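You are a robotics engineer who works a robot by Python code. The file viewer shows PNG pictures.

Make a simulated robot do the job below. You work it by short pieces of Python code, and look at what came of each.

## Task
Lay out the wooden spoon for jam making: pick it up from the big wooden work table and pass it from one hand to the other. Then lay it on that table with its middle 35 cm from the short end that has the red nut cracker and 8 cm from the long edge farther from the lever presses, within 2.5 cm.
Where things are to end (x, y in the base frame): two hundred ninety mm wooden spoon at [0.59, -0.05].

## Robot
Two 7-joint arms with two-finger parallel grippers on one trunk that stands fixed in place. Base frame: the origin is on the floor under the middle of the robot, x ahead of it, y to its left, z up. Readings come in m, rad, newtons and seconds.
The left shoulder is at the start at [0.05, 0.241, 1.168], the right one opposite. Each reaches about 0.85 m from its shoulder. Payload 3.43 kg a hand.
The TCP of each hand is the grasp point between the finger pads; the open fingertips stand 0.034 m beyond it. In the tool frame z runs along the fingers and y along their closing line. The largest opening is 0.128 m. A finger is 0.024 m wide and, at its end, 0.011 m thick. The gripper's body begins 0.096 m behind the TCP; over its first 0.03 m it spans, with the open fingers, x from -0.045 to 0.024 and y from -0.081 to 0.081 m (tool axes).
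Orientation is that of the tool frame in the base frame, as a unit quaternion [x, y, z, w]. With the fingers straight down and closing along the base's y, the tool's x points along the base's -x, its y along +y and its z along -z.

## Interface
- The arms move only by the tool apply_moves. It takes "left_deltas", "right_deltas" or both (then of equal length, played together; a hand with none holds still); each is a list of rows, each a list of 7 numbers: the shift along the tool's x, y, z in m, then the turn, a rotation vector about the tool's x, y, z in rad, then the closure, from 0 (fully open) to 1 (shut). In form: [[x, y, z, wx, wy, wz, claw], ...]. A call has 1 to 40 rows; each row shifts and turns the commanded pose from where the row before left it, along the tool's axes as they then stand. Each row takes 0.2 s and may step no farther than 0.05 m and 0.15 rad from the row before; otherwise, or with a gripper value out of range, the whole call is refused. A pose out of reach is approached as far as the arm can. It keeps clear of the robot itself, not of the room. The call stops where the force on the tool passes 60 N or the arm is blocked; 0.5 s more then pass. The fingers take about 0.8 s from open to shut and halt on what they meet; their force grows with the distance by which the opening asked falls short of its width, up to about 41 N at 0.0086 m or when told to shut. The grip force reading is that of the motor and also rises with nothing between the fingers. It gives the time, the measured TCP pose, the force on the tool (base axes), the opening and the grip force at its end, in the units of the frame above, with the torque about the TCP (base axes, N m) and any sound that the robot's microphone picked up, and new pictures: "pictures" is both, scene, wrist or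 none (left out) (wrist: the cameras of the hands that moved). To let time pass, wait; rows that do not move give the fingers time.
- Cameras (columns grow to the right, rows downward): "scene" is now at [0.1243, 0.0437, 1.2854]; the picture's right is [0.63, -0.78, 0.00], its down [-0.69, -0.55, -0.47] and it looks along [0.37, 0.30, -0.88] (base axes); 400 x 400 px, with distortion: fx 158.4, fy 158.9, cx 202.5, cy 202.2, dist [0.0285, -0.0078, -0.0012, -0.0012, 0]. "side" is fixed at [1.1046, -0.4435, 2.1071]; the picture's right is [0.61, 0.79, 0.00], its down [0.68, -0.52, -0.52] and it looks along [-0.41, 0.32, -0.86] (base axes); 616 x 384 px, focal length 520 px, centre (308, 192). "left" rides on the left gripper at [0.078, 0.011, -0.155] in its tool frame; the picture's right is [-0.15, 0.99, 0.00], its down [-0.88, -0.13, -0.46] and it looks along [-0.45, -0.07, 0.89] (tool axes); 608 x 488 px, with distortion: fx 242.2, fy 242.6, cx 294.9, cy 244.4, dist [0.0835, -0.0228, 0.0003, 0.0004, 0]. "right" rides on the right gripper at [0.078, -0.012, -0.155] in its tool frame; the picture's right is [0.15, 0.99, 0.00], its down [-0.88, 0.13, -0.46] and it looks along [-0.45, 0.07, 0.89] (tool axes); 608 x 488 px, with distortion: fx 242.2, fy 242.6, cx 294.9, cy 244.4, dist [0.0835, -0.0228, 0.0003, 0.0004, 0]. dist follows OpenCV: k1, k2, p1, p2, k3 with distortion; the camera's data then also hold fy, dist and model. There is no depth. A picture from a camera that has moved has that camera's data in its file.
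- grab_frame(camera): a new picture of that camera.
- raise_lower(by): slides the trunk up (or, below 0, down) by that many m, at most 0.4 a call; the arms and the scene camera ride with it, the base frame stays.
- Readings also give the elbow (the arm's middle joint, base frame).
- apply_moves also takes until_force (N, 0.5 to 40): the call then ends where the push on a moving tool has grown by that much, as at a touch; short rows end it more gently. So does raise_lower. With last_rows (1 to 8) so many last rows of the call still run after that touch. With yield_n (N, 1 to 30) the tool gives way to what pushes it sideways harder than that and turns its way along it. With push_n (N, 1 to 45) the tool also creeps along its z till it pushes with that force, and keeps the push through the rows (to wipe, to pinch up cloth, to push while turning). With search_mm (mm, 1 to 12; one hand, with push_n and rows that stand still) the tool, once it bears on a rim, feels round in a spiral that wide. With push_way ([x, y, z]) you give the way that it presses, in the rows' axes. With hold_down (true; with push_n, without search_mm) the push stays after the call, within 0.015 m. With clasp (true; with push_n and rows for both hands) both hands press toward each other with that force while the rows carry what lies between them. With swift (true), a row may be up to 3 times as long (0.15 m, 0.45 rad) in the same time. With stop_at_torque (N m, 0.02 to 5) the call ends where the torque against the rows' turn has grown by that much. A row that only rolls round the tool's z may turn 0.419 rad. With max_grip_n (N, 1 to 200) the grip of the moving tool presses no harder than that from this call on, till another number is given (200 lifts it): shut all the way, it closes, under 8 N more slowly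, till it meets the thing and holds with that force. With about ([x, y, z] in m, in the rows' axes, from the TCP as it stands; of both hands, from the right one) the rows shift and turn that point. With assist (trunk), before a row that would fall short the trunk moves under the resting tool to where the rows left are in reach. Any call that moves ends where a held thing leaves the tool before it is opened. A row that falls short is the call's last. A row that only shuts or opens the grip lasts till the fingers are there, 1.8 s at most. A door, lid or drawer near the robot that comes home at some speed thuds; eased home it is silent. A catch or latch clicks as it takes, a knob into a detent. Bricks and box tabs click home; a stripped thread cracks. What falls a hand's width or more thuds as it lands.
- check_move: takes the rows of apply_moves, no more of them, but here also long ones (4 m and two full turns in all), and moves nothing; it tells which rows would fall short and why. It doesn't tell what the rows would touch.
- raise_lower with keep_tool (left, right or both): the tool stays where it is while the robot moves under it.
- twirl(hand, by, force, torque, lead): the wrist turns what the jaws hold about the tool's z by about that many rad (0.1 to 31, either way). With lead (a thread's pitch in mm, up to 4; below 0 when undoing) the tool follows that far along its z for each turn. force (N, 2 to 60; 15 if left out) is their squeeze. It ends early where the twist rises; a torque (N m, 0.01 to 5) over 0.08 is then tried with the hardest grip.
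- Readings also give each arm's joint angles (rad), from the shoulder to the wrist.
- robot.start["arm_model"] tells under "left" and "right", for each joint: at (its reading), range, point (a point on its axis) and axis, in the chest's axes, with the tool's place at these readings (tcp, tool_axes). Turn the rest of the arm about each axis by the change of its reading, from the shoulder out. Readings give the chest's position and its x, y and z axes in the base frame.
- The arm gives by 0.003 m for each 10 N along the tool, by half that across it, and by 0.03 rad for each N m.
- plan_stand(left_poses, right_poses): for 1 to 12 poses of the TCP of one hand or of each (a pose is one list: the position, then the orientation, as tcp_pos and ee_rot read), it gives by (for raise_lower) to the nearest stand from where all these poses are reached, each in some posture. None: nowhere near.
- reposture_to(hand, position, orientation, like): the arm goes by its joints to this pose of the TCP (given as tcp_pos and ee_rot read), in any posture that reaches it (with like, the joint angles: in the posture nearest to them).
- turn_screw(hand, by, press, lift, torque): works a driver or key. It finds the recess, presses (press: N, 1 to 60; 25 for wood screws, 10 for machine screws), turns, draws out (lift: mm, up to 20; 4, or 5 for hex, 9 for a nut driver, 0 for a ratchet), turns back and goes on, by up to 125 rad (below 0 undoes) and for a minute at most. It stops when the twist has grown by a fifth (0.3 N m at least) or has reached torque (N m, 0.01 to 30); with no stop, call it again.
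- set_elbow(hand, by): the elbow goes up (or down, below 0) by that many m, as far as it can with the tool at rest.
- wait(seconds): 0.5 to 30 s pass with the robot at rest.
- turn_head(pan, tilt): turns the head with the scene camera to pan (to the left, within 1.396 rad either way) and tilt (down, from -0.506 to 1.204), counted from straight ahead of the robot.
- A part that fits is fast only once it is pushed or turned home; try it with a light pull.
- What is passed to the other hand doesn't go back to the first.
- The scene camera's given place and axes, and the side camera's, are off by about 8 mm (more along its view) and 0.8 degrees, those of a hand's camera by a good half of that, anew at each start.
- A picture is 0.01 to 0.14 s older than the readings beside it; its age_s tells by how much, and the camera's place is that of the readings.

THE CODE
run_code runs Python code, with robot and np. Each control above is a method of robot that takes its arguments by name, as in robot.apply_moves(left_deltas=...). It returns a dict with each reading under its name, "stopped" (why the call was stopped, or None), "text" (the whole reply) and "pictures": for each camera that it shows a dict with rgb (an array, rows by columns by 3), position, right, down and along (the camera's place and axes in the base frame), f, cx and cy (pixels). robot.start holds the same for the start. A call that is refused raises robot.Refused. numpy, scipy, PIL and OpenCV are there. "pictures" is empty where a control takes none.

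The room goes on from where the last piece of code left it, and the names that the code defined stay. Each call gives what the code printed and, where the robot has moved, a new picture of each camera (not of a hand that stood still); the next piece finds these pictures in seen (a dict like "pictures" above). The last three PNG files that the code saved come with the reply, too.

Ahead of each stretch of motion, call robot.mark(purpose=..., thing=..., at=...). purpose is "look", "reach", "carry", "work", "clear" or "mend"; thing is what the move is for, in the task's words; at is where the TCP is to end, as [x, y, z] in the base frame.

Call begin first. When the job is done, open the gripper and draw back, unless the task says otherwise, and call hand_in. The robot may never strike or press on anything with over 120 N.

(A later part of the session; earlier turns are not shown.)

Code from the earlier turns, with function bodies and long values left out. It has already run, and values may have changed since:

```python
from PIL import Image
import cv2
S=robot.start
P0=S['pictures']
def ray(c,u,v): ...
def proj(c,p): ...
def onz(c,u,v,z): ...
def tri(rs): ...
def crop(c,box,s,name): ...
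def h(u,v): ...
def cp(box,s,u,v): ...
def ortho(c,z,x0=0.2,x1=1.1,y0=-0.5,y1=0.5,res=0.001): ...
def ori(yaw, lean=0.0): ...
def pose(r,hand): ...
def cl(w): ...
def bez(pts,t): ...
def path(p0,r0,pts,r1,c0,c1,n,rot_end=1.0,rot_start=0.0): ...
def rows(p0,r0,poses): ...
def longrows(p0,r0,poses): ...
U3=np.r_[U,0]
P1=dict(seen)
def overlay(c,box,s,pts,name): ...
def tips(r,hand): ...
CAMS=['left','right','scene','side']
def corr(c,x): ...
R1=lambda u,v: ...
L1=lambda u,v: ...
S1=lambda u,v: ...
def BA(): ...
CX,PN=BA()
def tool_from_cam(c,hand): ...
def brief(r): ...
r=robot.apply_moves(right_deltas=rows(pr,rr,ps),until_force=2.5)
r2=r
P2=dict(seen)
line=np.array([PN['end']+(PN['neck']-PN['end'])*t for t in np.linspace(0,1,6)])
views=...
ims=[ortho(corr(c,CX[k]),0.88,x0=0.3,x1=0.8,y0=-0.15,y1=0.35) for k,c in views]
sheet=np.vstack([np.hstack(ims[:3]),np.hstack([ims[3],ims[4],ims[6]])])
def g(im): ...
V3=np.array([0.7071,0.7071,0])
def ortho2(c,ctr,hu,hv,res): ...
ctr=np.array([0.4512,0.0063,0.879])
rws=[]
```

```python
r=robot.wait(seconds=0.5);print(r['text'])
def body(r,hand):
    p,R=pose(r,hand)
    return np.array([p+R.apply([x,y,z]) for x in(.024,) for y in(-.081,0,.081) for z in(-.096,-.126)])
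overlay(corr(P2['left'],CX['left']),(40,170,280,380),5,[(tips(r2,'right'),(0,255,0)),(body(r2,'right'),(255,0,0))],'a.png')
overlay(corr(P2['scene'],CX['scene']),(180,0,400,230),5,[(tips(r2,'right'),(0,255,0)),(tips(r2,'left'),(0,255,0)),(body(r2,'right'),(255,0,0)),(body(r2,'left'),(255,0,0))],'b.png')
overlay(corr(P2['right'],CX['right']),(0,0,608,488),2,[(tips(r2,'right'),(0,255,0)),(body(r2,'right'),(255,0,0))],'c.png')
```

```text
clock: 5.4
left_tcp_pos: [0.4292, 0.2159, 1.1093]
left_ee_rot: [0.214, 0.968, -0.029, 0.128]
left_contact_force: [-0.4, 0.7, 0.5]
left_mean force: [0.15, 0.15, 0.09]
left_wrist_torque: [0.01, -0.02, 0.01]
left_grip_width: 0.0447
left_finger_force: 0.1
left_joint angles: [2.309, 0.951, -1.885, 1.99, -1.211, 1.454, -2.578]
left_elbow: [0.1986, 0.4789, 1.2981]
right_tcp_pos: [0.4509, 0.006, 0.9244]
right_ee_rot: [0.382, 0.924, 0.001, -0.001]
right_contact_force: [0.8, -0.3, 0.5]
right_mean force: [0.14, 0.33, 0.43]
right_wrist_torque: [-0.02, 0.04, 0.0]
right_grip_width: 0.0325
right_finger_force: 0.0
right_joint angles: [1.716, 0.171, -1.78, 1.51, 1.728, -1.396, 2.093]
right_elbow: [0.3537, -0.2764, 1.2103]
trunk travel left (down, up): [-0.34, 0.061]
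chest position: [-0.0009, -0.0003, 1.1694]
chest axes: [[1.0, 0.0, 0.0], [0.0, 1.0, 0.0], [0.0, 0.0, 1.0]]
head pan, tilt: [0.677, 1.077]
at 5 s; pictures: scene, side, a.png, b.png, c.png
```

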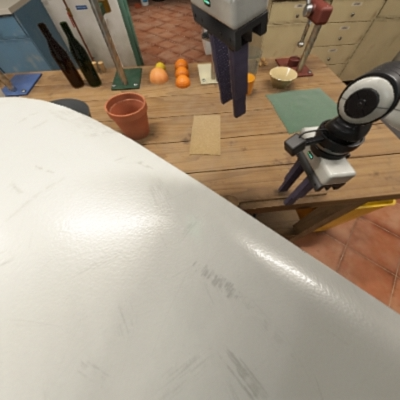

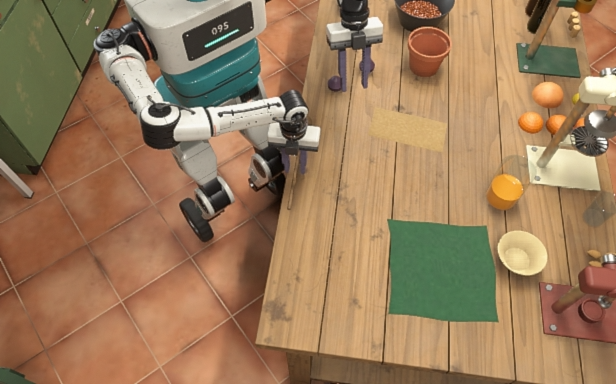

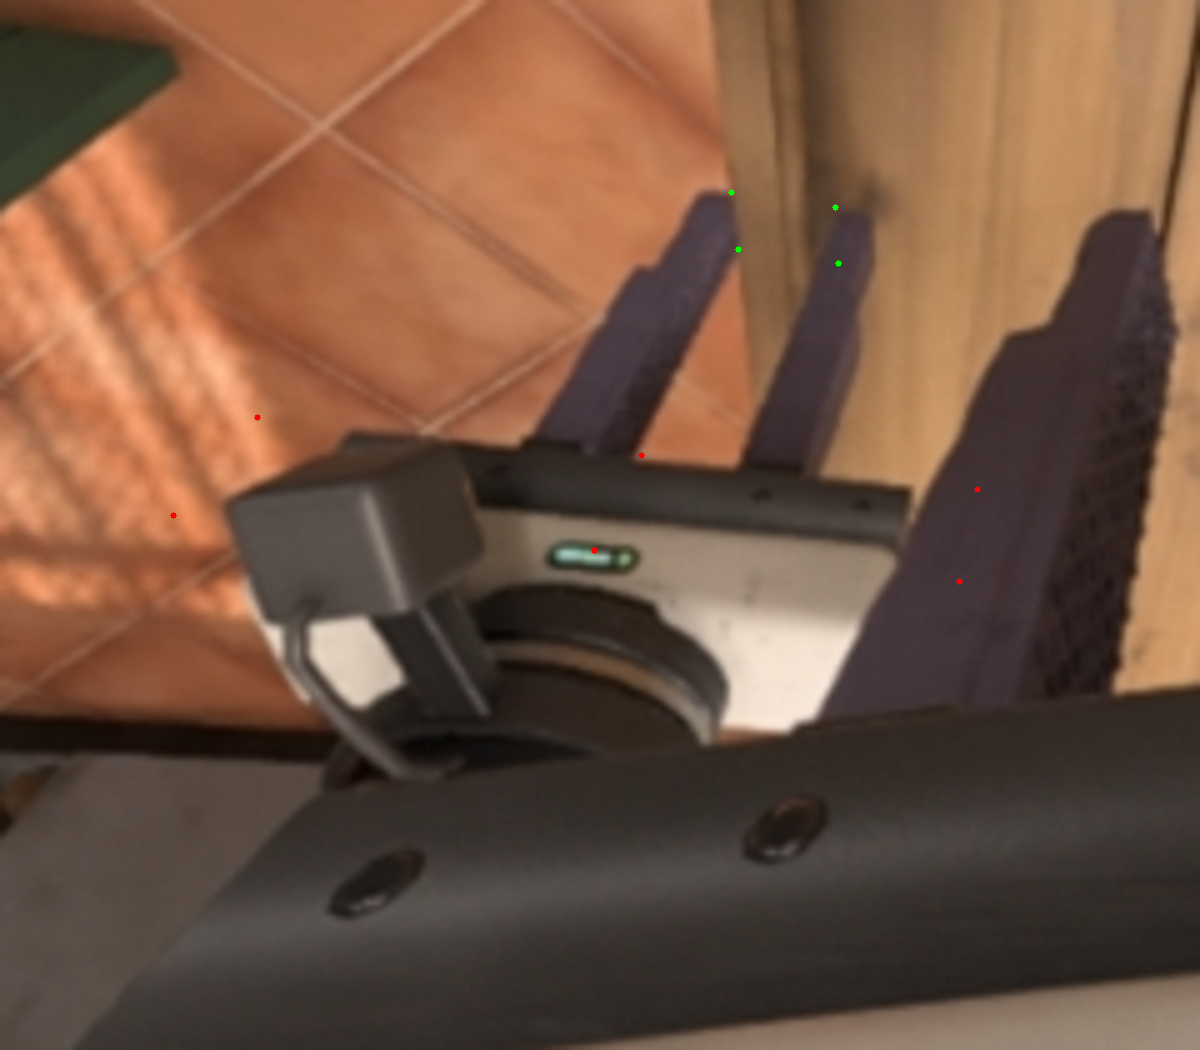

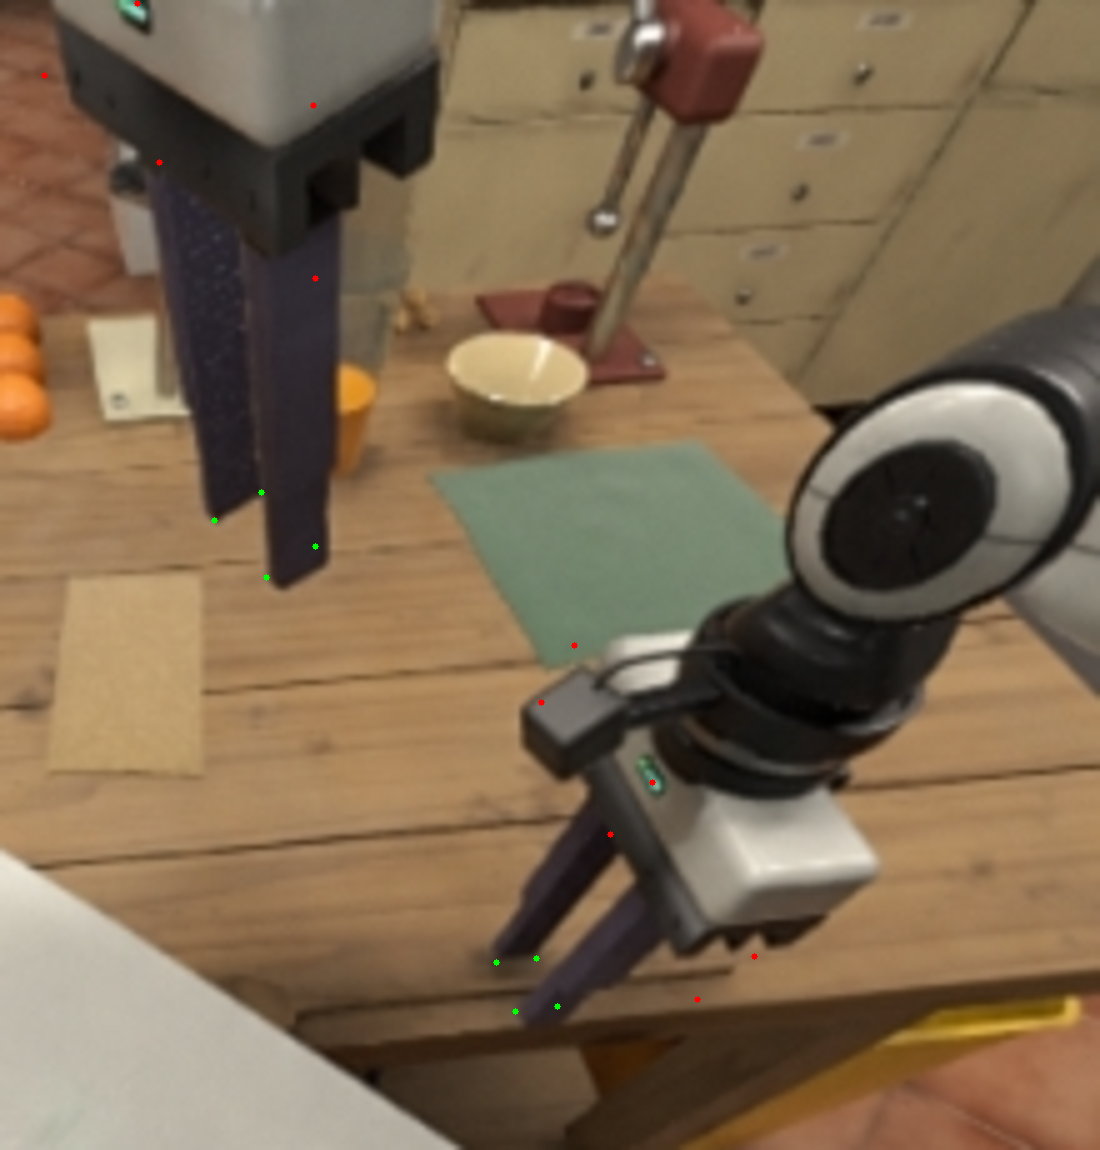

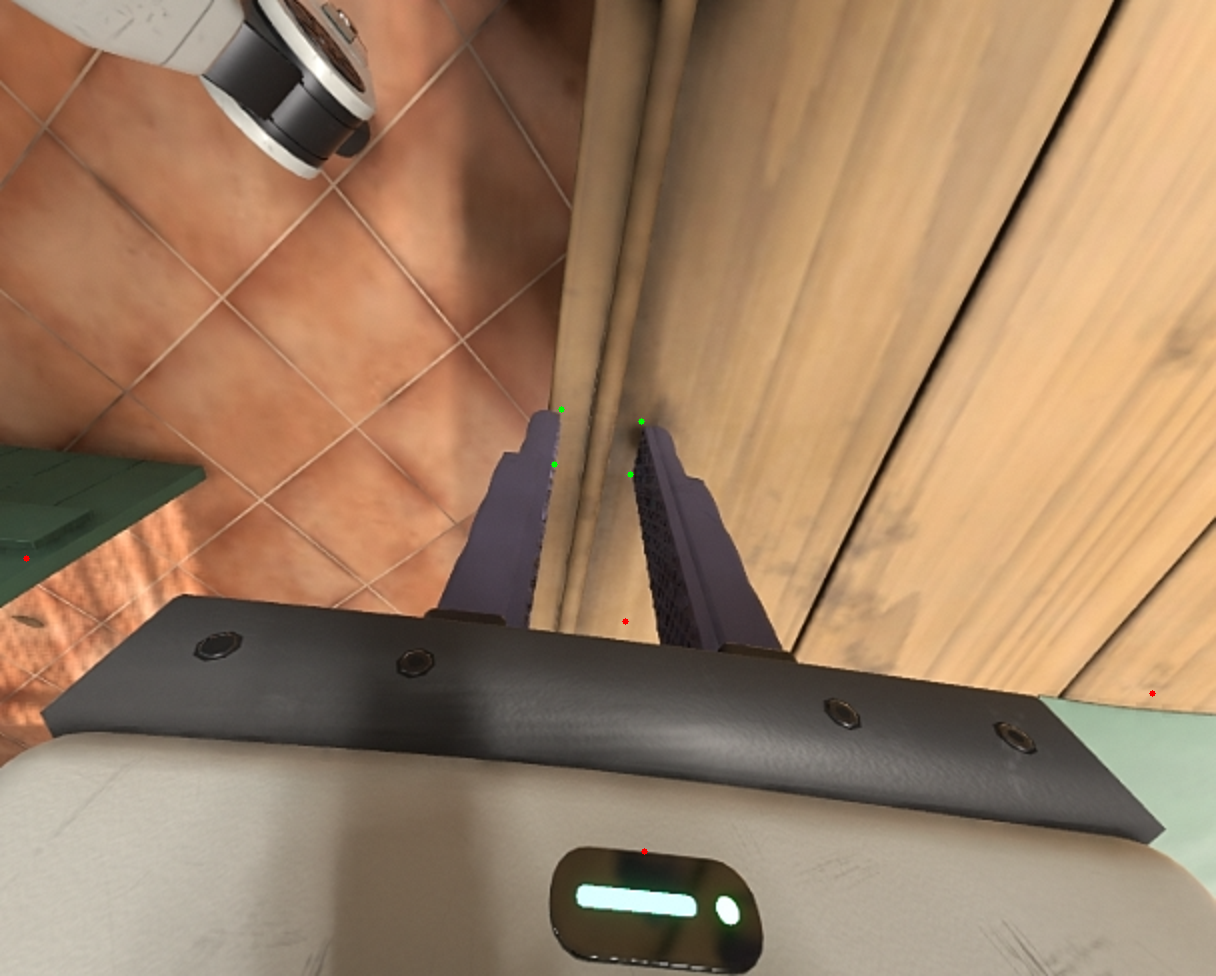

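```python
pr,rr=pose(r,'right')
robot.mark(purpose='reach',thing='wooden spoon',at=[0.452,0.007,0.9145])
c=cl(0.068)
r=robot.apply_moves(right_deltas=[[0,0.0005,-0.001,0,0,0,c],[0,0.001,0,0,0,0,c],[0,0,0,0,0,0,c]])
brief(r)
r=robot.apply_moves(right_deltas=[[0,0,d,0,0,0,c] for d in (0.001,0.0015,0.002,0.002,0.002,0.0015,0.001,0.001,0.001,0.001,0.001)],until_force=3)
print(r['text'])
```

```text
6.0 stopped None
left [0.4293, 0.216, 1.1092] [0.214, 0.968, -0.029, 0.128] [-0.5, -0.3, 0.4] [0.01, -0.01, 0.03] 0.0447 0.2
right [0.4523, 0.0075, 0.927] [0.385, 0.923, 0.001, -0.001] [0.0, 0.2, -0.4] [0.02, 0.03, -0.01] 0.0684 0.0
clock: 8.7
left_tcp_pos: [0.4292, 0.216, 1.1092]
left_ee_rot: [0.214, 0.968, -0.029, 0.128]
left_contact_force: [-0.4, 0.0, 0.4]
left_wrist_torque: [-0.02, 0.02, -0.02]
left_grip_width: 0.0447
left_finger_force: 0.0
left_joint angles: [2.309, 0.951, -1.885, 1.99, -1.211, 1.454, -2.578]
left_elbow: [0.1986, 0.4789, 1.2981]
right_tcp_pos: [0.4531, 0.0073, 0.9148]
right_ee_rot: [0.385, 0.923, 0.001, 0.0]
right_contact_force: [-0.2, -0.3, 0.9]
right_wrist_torque: [0.0, -0.02, -0.01]
right_grip_width: 0.0684
right_finger_force: 0.0
right_joint angles: [1.696, 0.168, -1.789, 1.504, 1.71, -1.382, 2.101]
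right_elbow: [0.3581, -0.2757, 1.2031]
right joints allow a turn about the tool's z of: [0.873, -5.061]
trunk travel left (down, up): [-0.34, 0.061]
chest position: [-0.0009, -0.0003, 1.1693]
chest axes: [[1.0, 0.0, 0.0], [0.0, 1.0, 0.0], [0.0, 0.0, 1.0]]
head pan, tilt: [0.677, 1.077]
stopped in row 11 (right hand): the force on the tool changed by as much as was asked; the commanded pose now lies on the row's line, as far along as the tool got
at 9 s; pictures: scene, right, side
```

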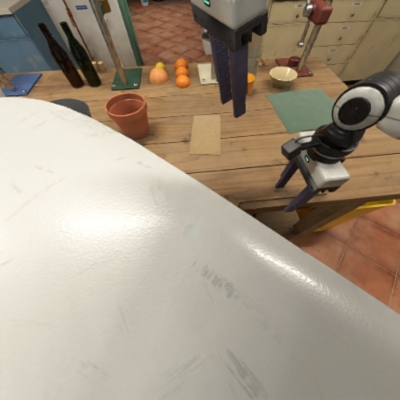

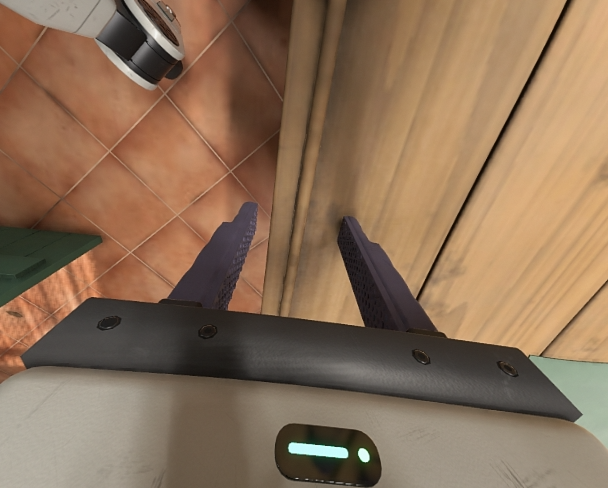

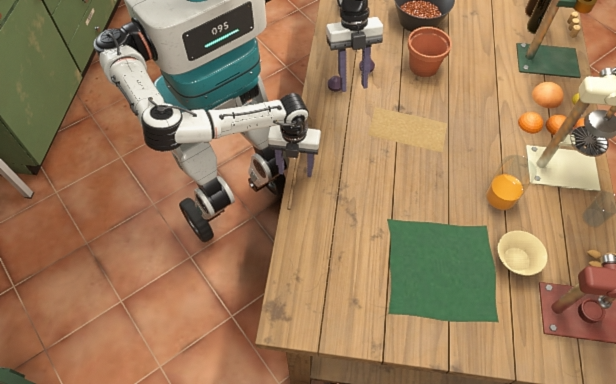

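```python
ZT=0.8805
r=robot.apply_moves(right_deltas=[[0,0,-0.0008,0,0,0,c],[0,0,0,0,0,0,1.0]],max_grip_n=22)
print(r['text'])
```

```text
clock: 10.3
left_tcp_pos: [0.4292, 0.216, 1.1092]
left_ee_rot: [0.214, 0.968, -0.029, 0.128]
left_contact_force: [0.0, 0.4, -0.4]
left_wrist_torque: [0.0, 0.01, 0.02]
left_grip_width: 0.0447
left_finger_force: 0.1
left_joint angles: [2.309, 0.951, -1.885, 1.991, -1.211, 1.454, -2.578]
left_elbow: [0.1986, 0.4789, 1.2981]
right_tcp_pos: [0.4529, 0.0076, 0.9149]
right_ee_rot: [0.384, 0.923, 0.001, -0.001]
right_contact_force: [0.4, -0.4, 0.1]
right_wrist_torque: [0.0, 0.0, 0.02]
right_grip_width: 0.0461
right_finger_force: 19.8
right_joint angles: [1.696, 0.166, -1.787, 1.501, 1.712, -1.386, 2.1]
right_elbow: [0.3581, -0.2757, 1.2031]
right joints allow a turn about the tool's z of: [0.873, -5.061]
trunk travel left (down, up): [-0.34, 0.061]
chest position: [-0.0009, -0.0003, 1.1694]
chest axes: [[1.0, 0.0, 0.0], [0.0, 1.0, 0.0], [0.0, 0.0, 1.0]]
head pan, tilt: [0.677, 1.077]
at 10 s; pictures: scene, right, side
```

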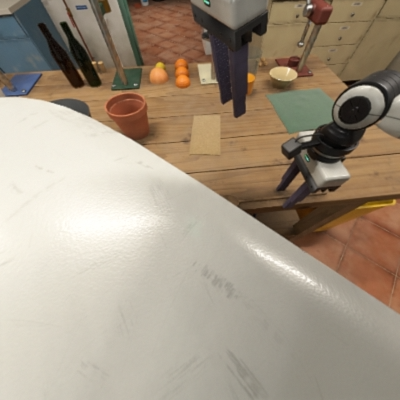

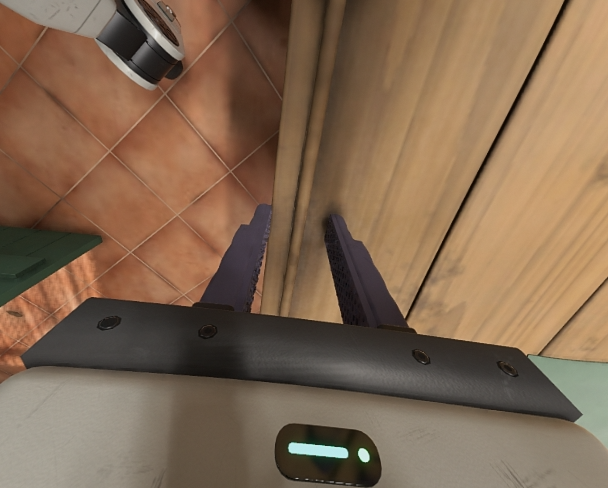

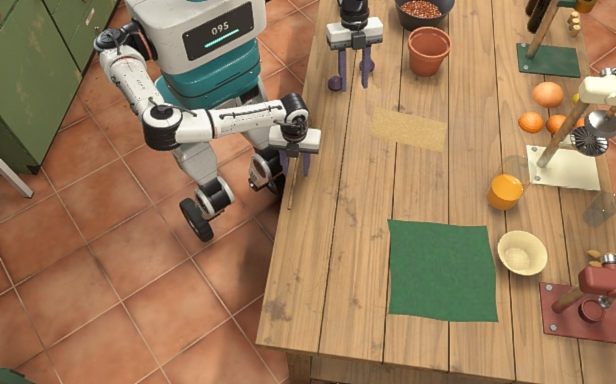

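```python
r3=r;P3=dict(seen)
def grid(r,hand):
    p,R=pose(r,hand);out=[]
    for z,col in((-0.12,(255,0,0)),(-0.15,(0,255,0)),(-0.18,(0,128,255))):
        out.append((np.array([p+R.apply([x,0,z]) for x in(-0.045,-0.07,-0.10)]),col))
    out.append((tips(r,hand),(255,255,0)))
    return out
overlay(corr(P0['side'],CX['side']),(170,0,400,160),6,grid(S,'right')+grid(S,'left'),'a.png')
overlay(corr(P3['side'],CX['side']),(250,0,400,190),6,grid(r3,'right')+grid(r3,'left'),'b.png')
p,R=pose(r3,'right')
cam=[(np.array([p+R.apply([x,-0.012,z]) for x in(0.06,0.08,0.10,0.12)]),col) for z,col in((-0.15,(255,0,255)),(-0.19,(0,255,255)))]
overlay(corr(P3['scene'],CX['scene']),(260,80,400,220),7,grid(r3,'right')+cam,'c.png')
```

```text
at 10 s; pictures: a.png, b.png, c.png
```

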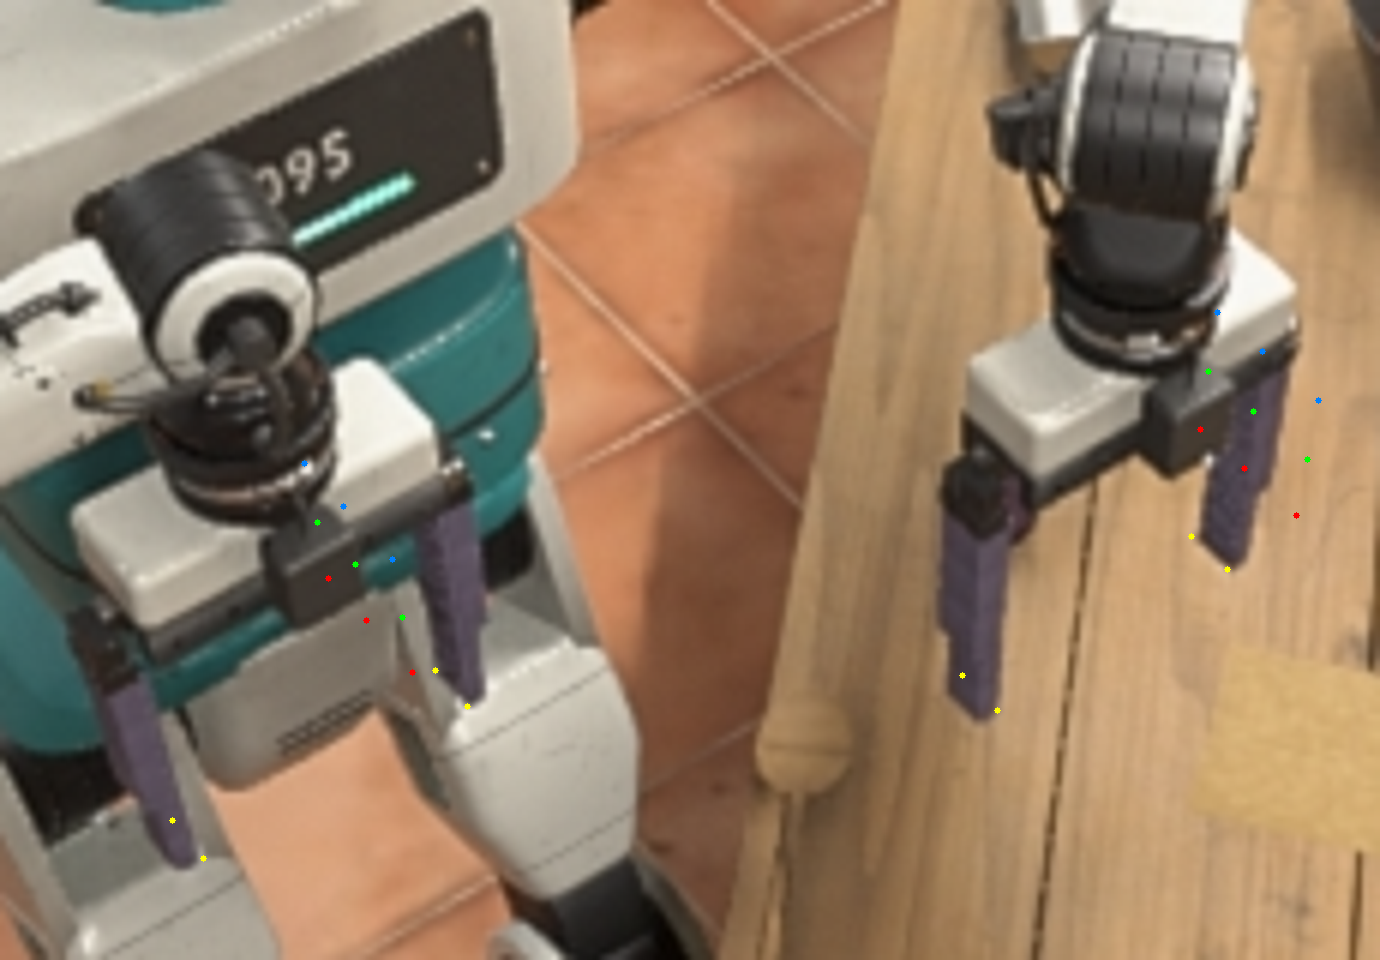

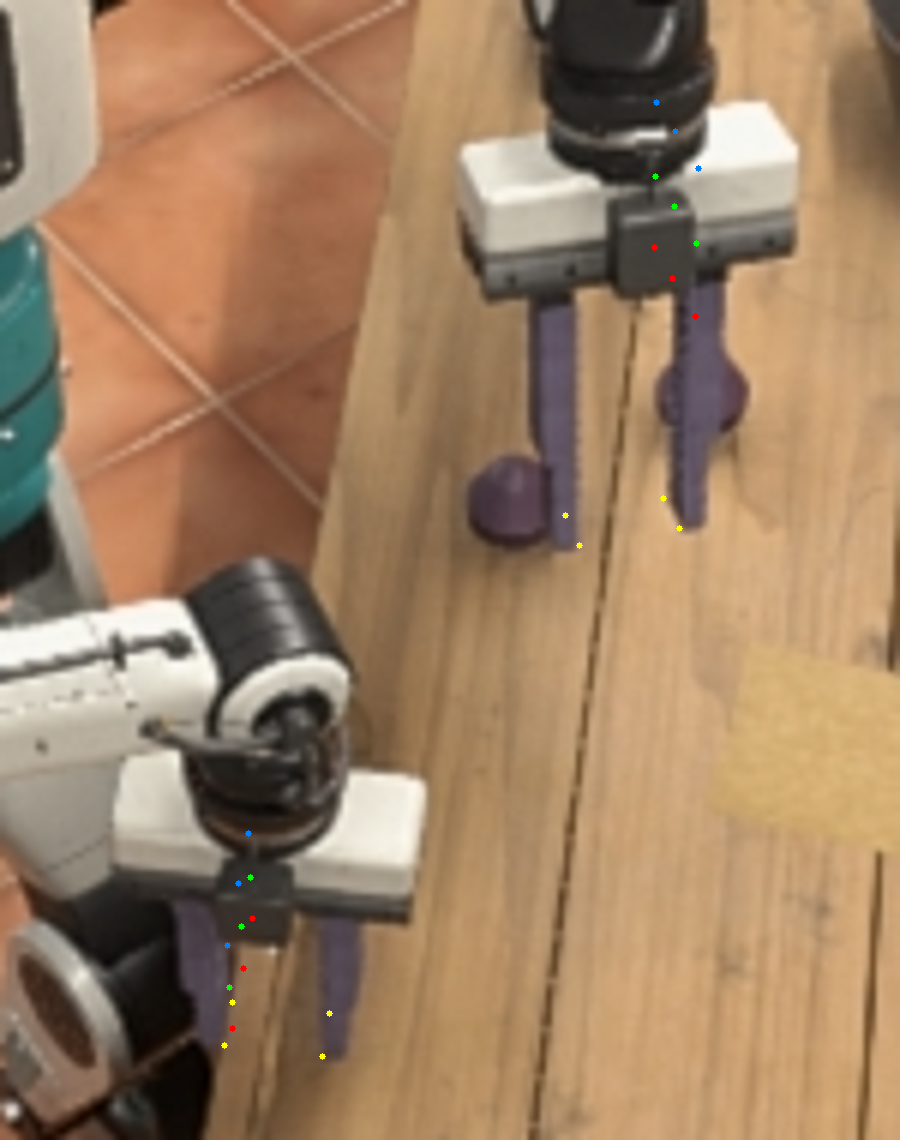

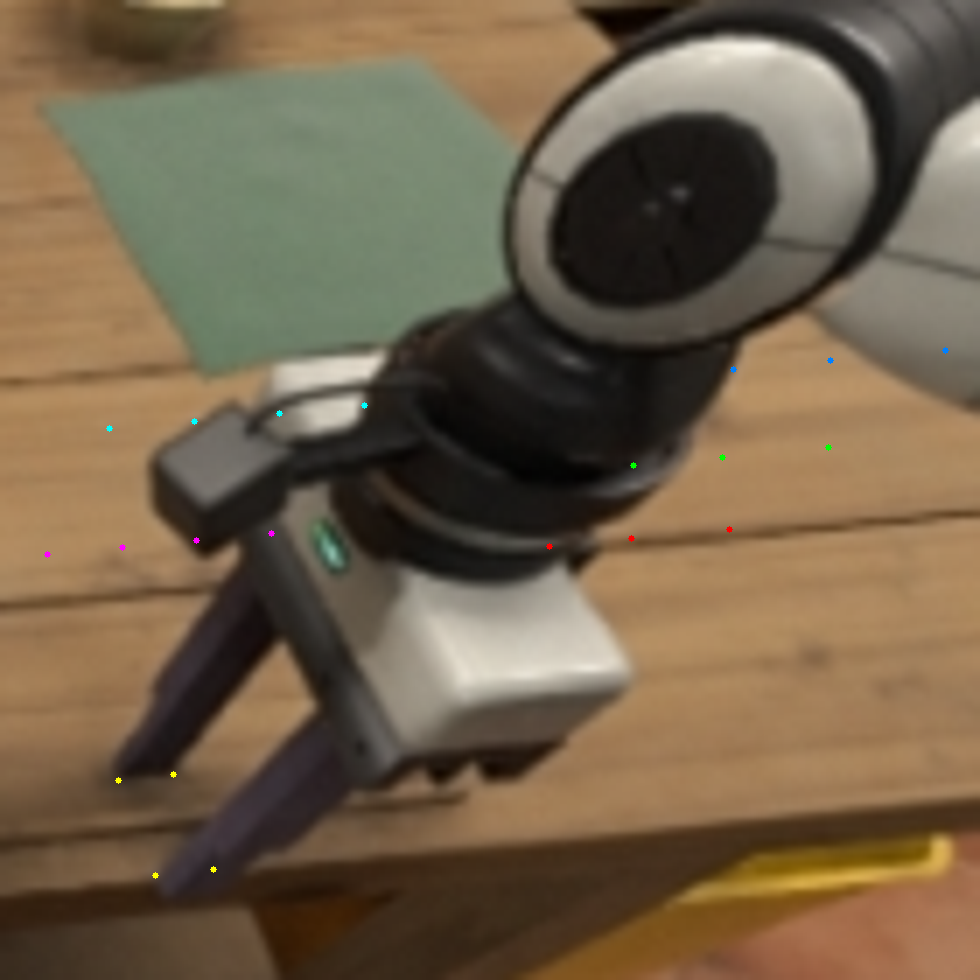

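```python
pr,rr=pose(r3,'right');pl,rl=pose(r3,'left')
Hr=np.array([0.545,-0.005,1.0])
RL=ori(-45,20);zl=RL.apply([0,0,1])
Lg=Hr+[0,0,-0.030]+0.145*U3
Lpre=Lg-zl*(0.034+0.05)
A_r=path(pr,rr,[pr+[0,0,0.075],Hr],rr,1,1,12)
A_l=path(pl,rl,[Lpre-0.05*zl,Lpre],RL,cl(0.045),cl(0.078),12)
ch=robot.check_move(left_deltas=rows(pl,rl,A_l),right_deltas=rows(pr,rr,A_r));print(ch['text'])
if 'every row is in reach' in ch['text']:
    robot.mark(purpose='carry',thing='wooden spoon',at=Hr.tolist())
    r=robot.apply_moves(left_deltas=rows(pl,rl,A_l),right_deltas=rows(pr,rr,A_r));print(r['text'])
```

```text
every row is in reach
clock: 13.1
left_tcp_pos: [0.4199, 0.1213, 1.0619]
left_ee_rot: [0.361, 0.917, -0.064, 0.156]
left_contact_force: [-0.2, 0.2, 0.0]
left_wrist_torque: [-0.01, -0.01, 0.0]
left_grip_width: 0.079
left_finger_force: 0.1
left_joint angles: [2.164, 0.805, -1.85, 2.098, -1.304, 1.213, -2.634]
left_elbow: [0.2431, 0.4505, 1.2927]
right_tcp_pos: [0.5294, -0.002, 0.999]
right_ee_rot: [0.384, 0.923, -0.001, 0.0]
right_contact_force: [-0.9, -0.6, -0.3]
right_wrist_torque: [-0.03, 0.0, 0.0]
right_grip_width: 0.0159
right_finger_force: 0.1
right_joint angles: [1.78, 0.082, -1.702, 1.108, 1.81, -1.566, 1.799]
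right_elbow: [0.355, -0.2474, 1.2335]
left joints allow a turn about the tool's z of: [0.349, -5.934]
right joints allow a turn about the tool's z of: [1.222, -4.712]
trunk travel left (down, up): [-0.341, 0.06]
chest position: [-0.0006, -0.0001, 1.1701]
chest axes: [[1.0, 0.0, 0.0002], [0.0, 1.0, 0.0001], [-0.0002, -0.0001, 1.0]]
head pan, tilt: [0.677, 1.077]
stopped in row 10 (right hand): the held thing left the tool; the commanded pose is now the measured one
at 13 s; pictures: scene, right, left, side
```

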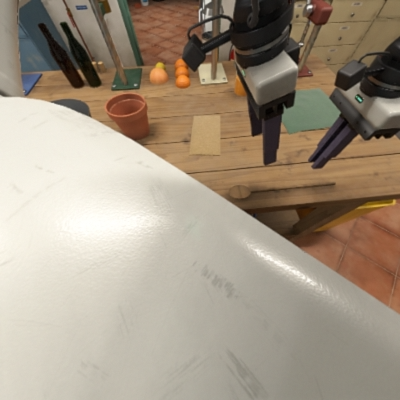

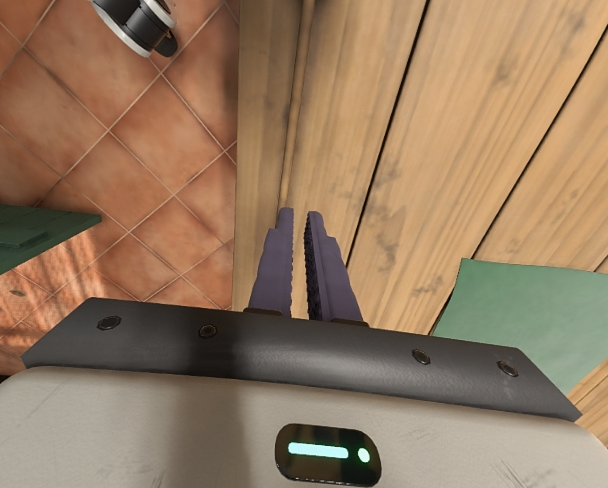

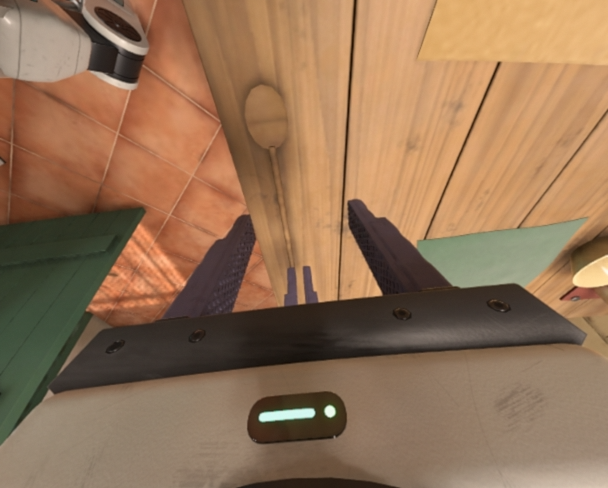

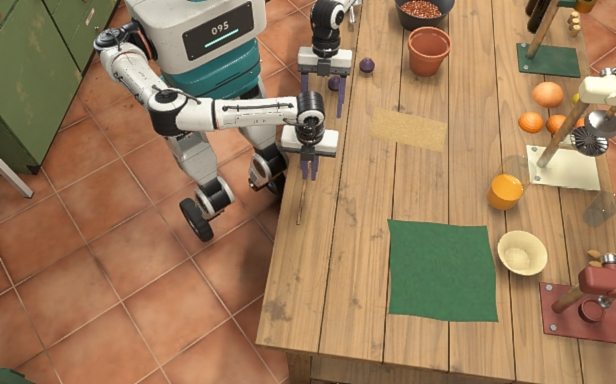

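```python
r4=r;P4=dict(seen)
print([k for k in r.keys()])
ctr=np.array([0.47,0.03,0.886]);ims=[]
for PP,k in ((P0,'left'),(P1,'left'),(P4,'left'),(P4,'right'),(P4,'scene'),(P4,'side')):
    im=ortho2(corr(PP[k],CX[k]),ctr,0.225,0.05,0.0004)[:1125,:250].copy()
    im=np.clip(im*1.4,0,255).astype('u1')
    for a in range(0,250,25):
        for b in range(13,1125,50): cv2.circle(im,(a,b),1,(0,255,0) if (a!=125 and b!=563) else (255,0,0),-1)
    ims.append(im)
Image.fromarray(np.hstack(ims)).save('a.png')
crop(P4['left'],(220,70,320,200),9,'b.png')
crop(P4['scene'],(215,165,345,225),10,'c.png')
```

```text
['stopped', 'text', 'clock', 'left_tcp_pos', 'left_ee_rot', 'left_contact_force', 'left_wrist_torque', 'left_grip_width', 'left_finger_force', 'left_joint angles', 'left_elbow', 'right_tcp_pos', 'right_ee_rot', 'right_contact_force', 'right_wrist_torque', 'right_grip_width', 'right_finger_force', 'right_joint angles', 'right_elbow', "left joints allow a turn about the tool's z of", "right joints allow a turn about the tool's z of", 'trunk travel left (down, up)', 'chest position', 'chest axes', 'head pan, tilt', 'stopped in row 10 (right hand)', 'pictures']
at 13 s; pictures: a.png, b.png, c.png
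```

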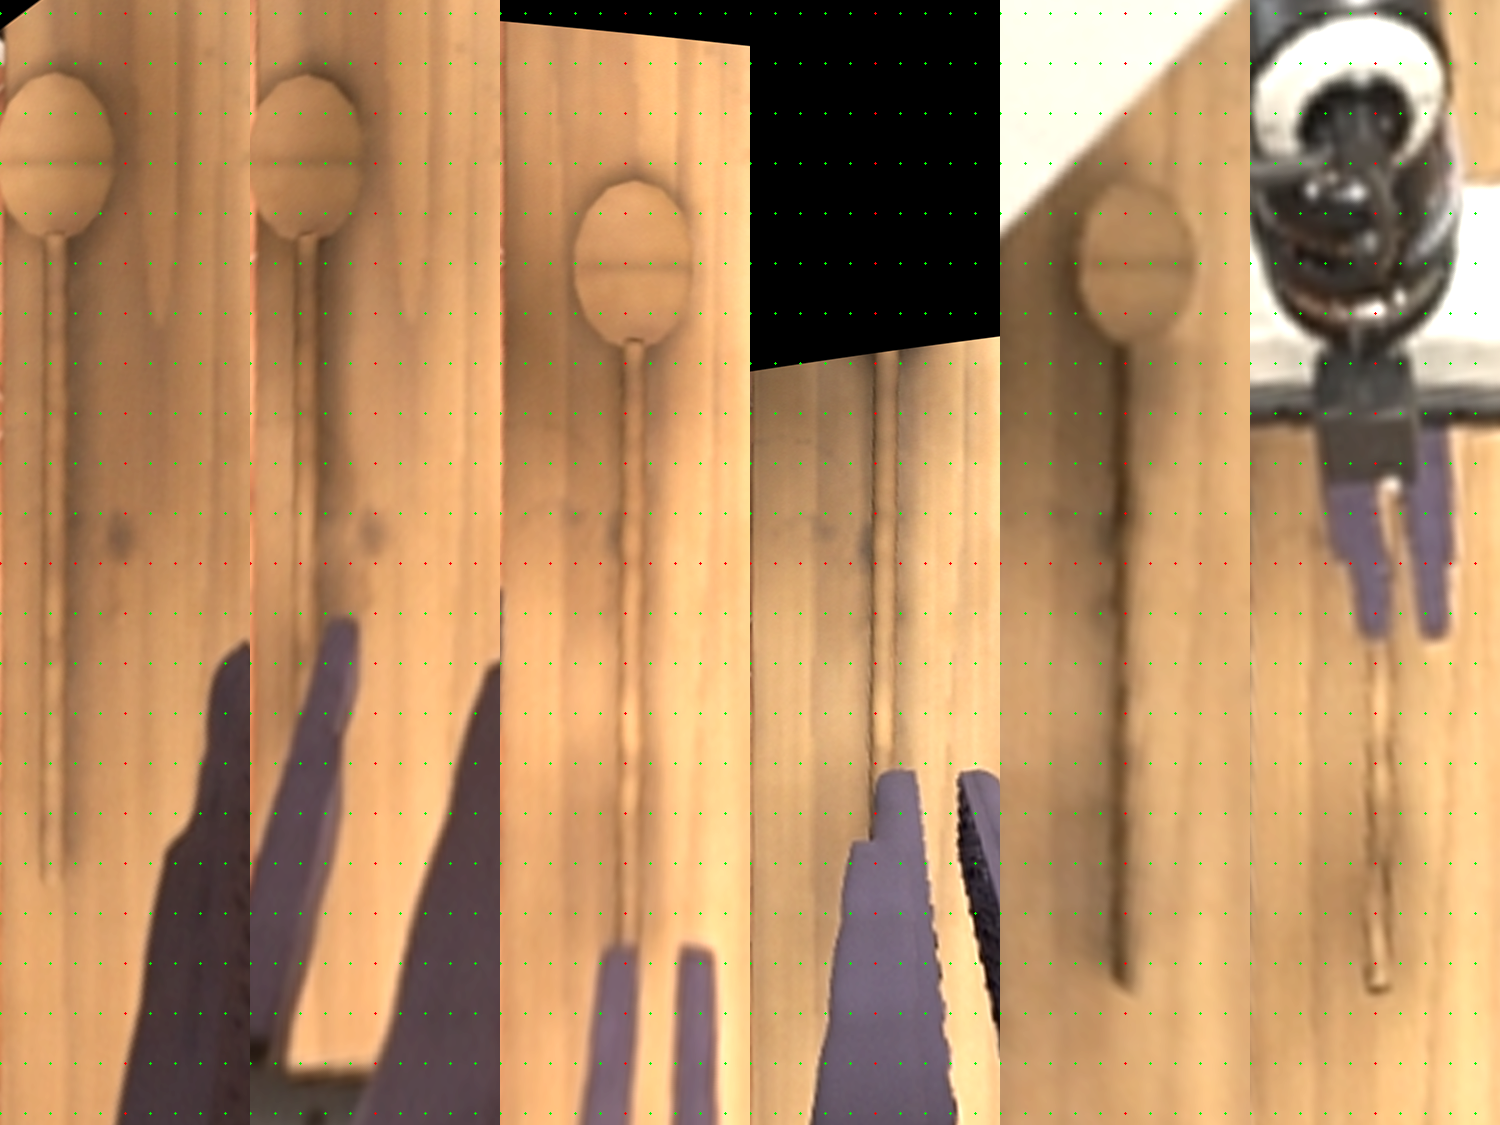

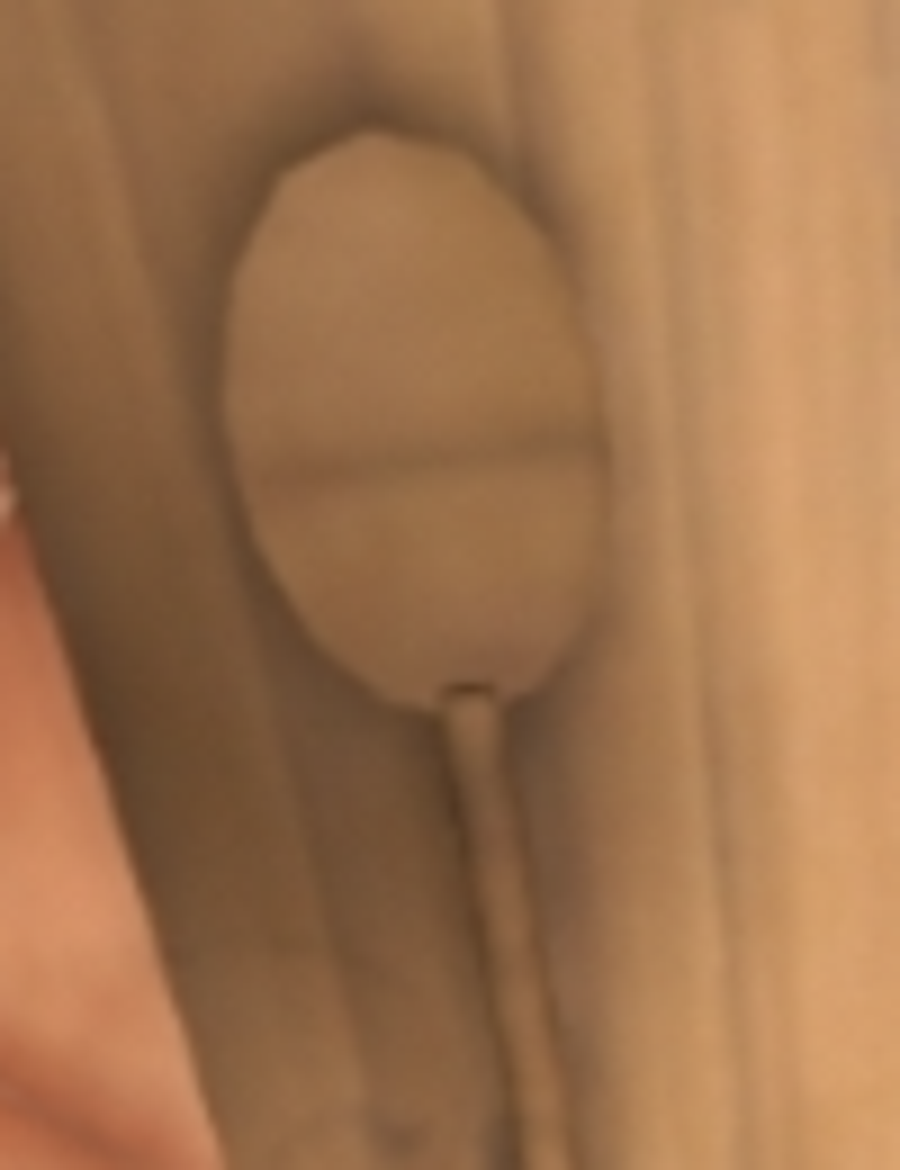

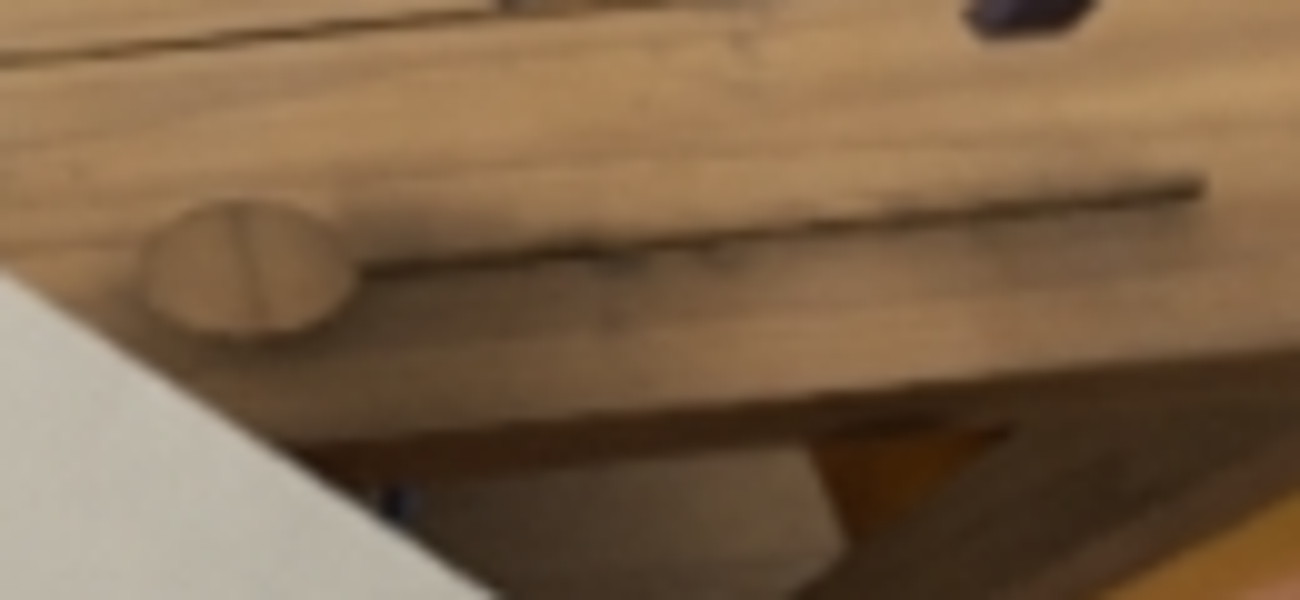

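```python
pr,rr=pose(r4,'right');pl,rl=pose(r4,'left')
G3=np.array([0.47,0.03,0])-0.045*U3+0.003*V3
robot.mark(purpose='mend',thing='wooden spoon',at=[float(G3[0]),float(G3[1]),0.915])
c=cl(0.072)
A_r=path(pr,rr,[G3+[0,0,0.975],G3+[0,0,0.96],G3+[0,0,0.920]],ori(-45.3),c,c,8)
A_l=path(pl,rl,[pl+0.035*U3],rl,cl(0.078),cl(0.078),5);A_l+=[A_l[-1]]*3
r=robot.apply_moves(left_deltas=rows(pl,rl,A_l),right_deltas=rows(pr,rr,A_r));brief(r)
pr,rr=pose(r,'right')
if r['stopped'] is None and r['right_contact_force'][2]<2:
    tgt=G3+[0,0,0.9125];n=int(np.ceil((pr[2]-tgt[2])/0.0013))
    r=robot.apply_moves(right_deltas=rows(pr,rr,[(pr+(tgt-pr)*(i+1)/n,rr,c) for i in range(n)]),until_force=2.5);brief(r)
```

```text
15.6 stopped None
left [0.3955, 0.1483, 1.0633] [0.361, 0.917, -0.064, 0.156] [0.0, 0.9, -0.2] [-0.01, -0.03, -0.05] 0.079 0.1
right [0.504, -0.0014, 0.9191] [0.383, 0.924, -0.001, 0.0] [-0.4, -0.3, -0.5] [0.02, -0.01, -0.01] 0.0723 0.1
17.1 stopped None
left [0.3954, 0.1482, 1.0633] [0.361, 0.917, -0.064, 0.156] [0.4, -0.3, 0.4] [0.0, 0.01, 0.0] 0.079 0.0
right [0.5047, 0.0008, 0.9136] [0.383, 0.924, 0.0, 0.0] [-0.2, -1.4, 1.6] [0.05, -0.03, 0.02] 0.072 0.1
at 17 s; pictures: scene, right, left, side
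```

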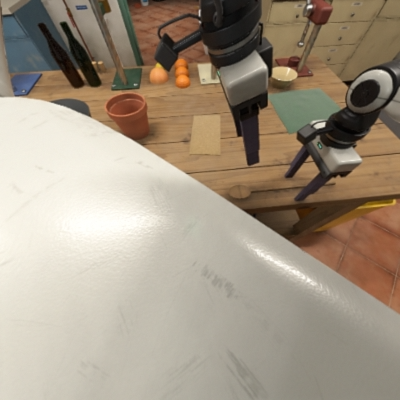

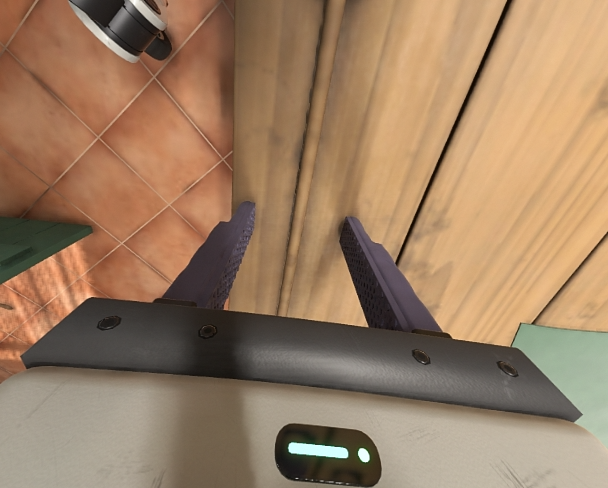

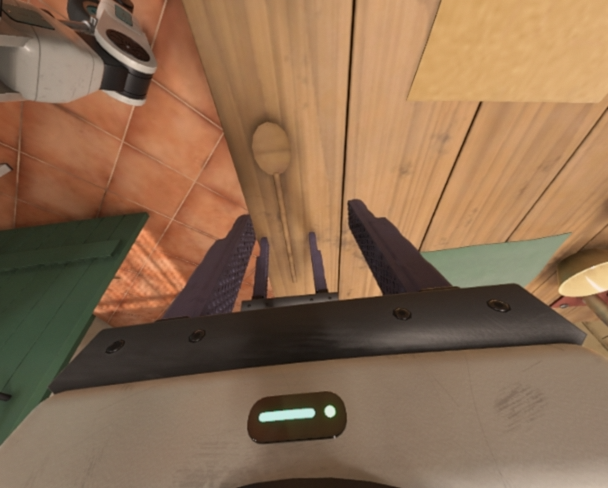

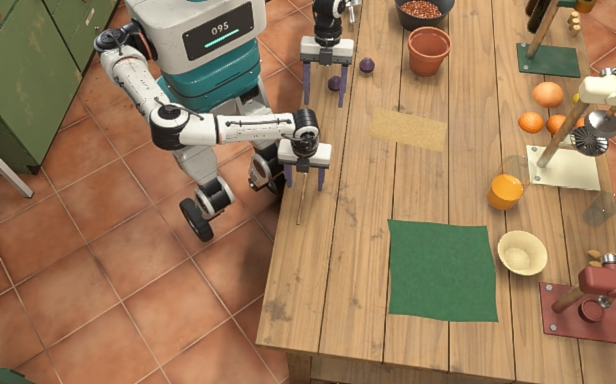

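```python
P5=dict(seen);r5=r
robot.mark(purpose='mend',thing='wooden spoon',at=[0.505,0.0,0.929])
ra=robot.apply_moves(right_deltas=[[0,0,0,0,0,0,1.0]],max_grip_n=10,pictures='wrist');brief(ra)
rb=robot.apply_moves(right_deltas=[[0,0,-d,0,0,0,1.0] for d in(0.002,0.005,0.005,0.003)],pictures='wrist');brief(rb)
r=rb
Lb=robot.grab_frame(camera='left')['pictures']['left']
```

```text
19.3 stopped None
left [0.3953, 0.1482, 1.0633] [0.361, 0.917, -0.064, 0.156] [0.3, -0.6, -0.4] [0.0, -0.03, 0.0] 0.079 0.0
right [0.5044, 0.0009, 0.9136] [0.383, 0.924, 0.0, 0.0] [-0.4, 1.0, 2.6] [0.0, 0.02, -0.01] 0.0461 7.5
20.6 stopped None
left [0.3956, 0.1483, 1.0632] [0.361, 0.917, -0.064, 0.156] [-0.3, -0.3, 0.3] [0.01, -0.03, 0.03] 0.079 0.1
right [0.5048, 0.0024, 0.9279] [0.383, 0.924, 0.0, 0.0] [0.7, -1.1, -0.3] [-0.01, -0.04, -0.04] 0.0461 7.3
at 21 s; pictures: scene, right, side
```

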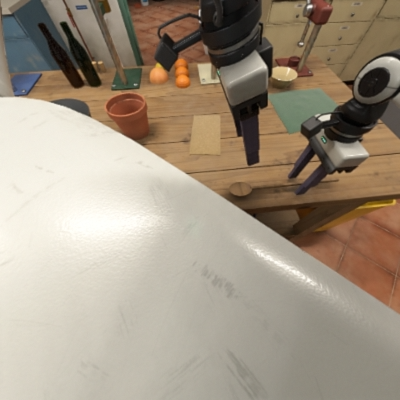

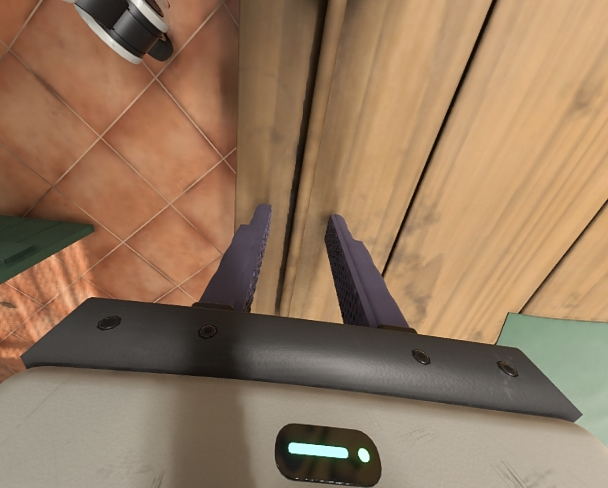

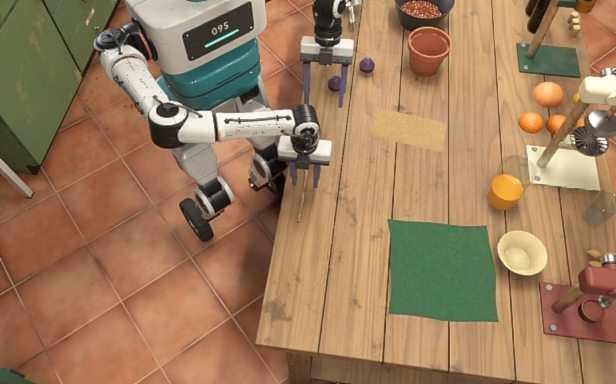

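```python
P6=dict(seen);P6['left']=Lb
r=robot.wait(seconds=2.0);brief(r);print(r['right_mean force'])
def grab(): return {k:robot.grab_frame(camera=k)['pictures'][k] for k in CAMS}
P7=grab();r7=r
def sheet(items,name,hu=0.2):
    ims=[]
    for PP,k,ctr in items:
        im=ortho2(corr(PP[k],CX[k]),np.array(ctr),hu,0.035,0.0004)[:int(hu*5000),:175].copy()
        im=np.clip(im*1.4,0,255).astype('u1')
        for a in range(12,175,25):
            for b in range(0,im.shape[0],50): cv2.circle(im,(a,b),1,(0,255,0) if (a!=87 and b!=int(hu*2500)) else (255,0,0),-1)
        ims.append(im)
    Image.fromarray(np.hstack(ims)).save(name)
def mid(r,hand='right'): return np.array(r[hand+'_tcp_pos'])+[0,0,-0.0285]+0.0355*U3
sheet([(P5,'left',mid(r5)),(P6,'left',mid(rb)),(P7,'left',mid(r7)),(P5,'scene',mid(r5)),(P6,'scene',mid(rb)),(P7,'scene',mid(r7)),(P5,'side',mid(r5)),(P6,'side',mid(rb)),(P7,'side',mid(r7))],'a.png')
ims=[np.array(Image.fromarray(x['rgb']).crop((250,0,370,320)).resize((480,1280),Image.BICUBIC)) for x in(ra['pictures']['right'],P6['right'],P7['right'])]
Image.fromarray(np.hstack(ims)).save('b.png')
```

```text
22.6 stopped None
left [0.3955, 0.1482, 1.0632] [0.361, 0.917, -0.064, 0.156] [0.1, 0.5, 0.7] [0.0, -0.01, 0.03] 0.079 0.2
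right [0.5049, 0.0021, 0.9278] [0.383, 0.924, 0.0, 0.0] [0.2, 0.5, -1.3] [-0.02, -0.02, 0.03] 0.0461 7.3
[0.02, -0.14, -0.35]
at 23 s; pictures: scene, side, a.png, b.png
```

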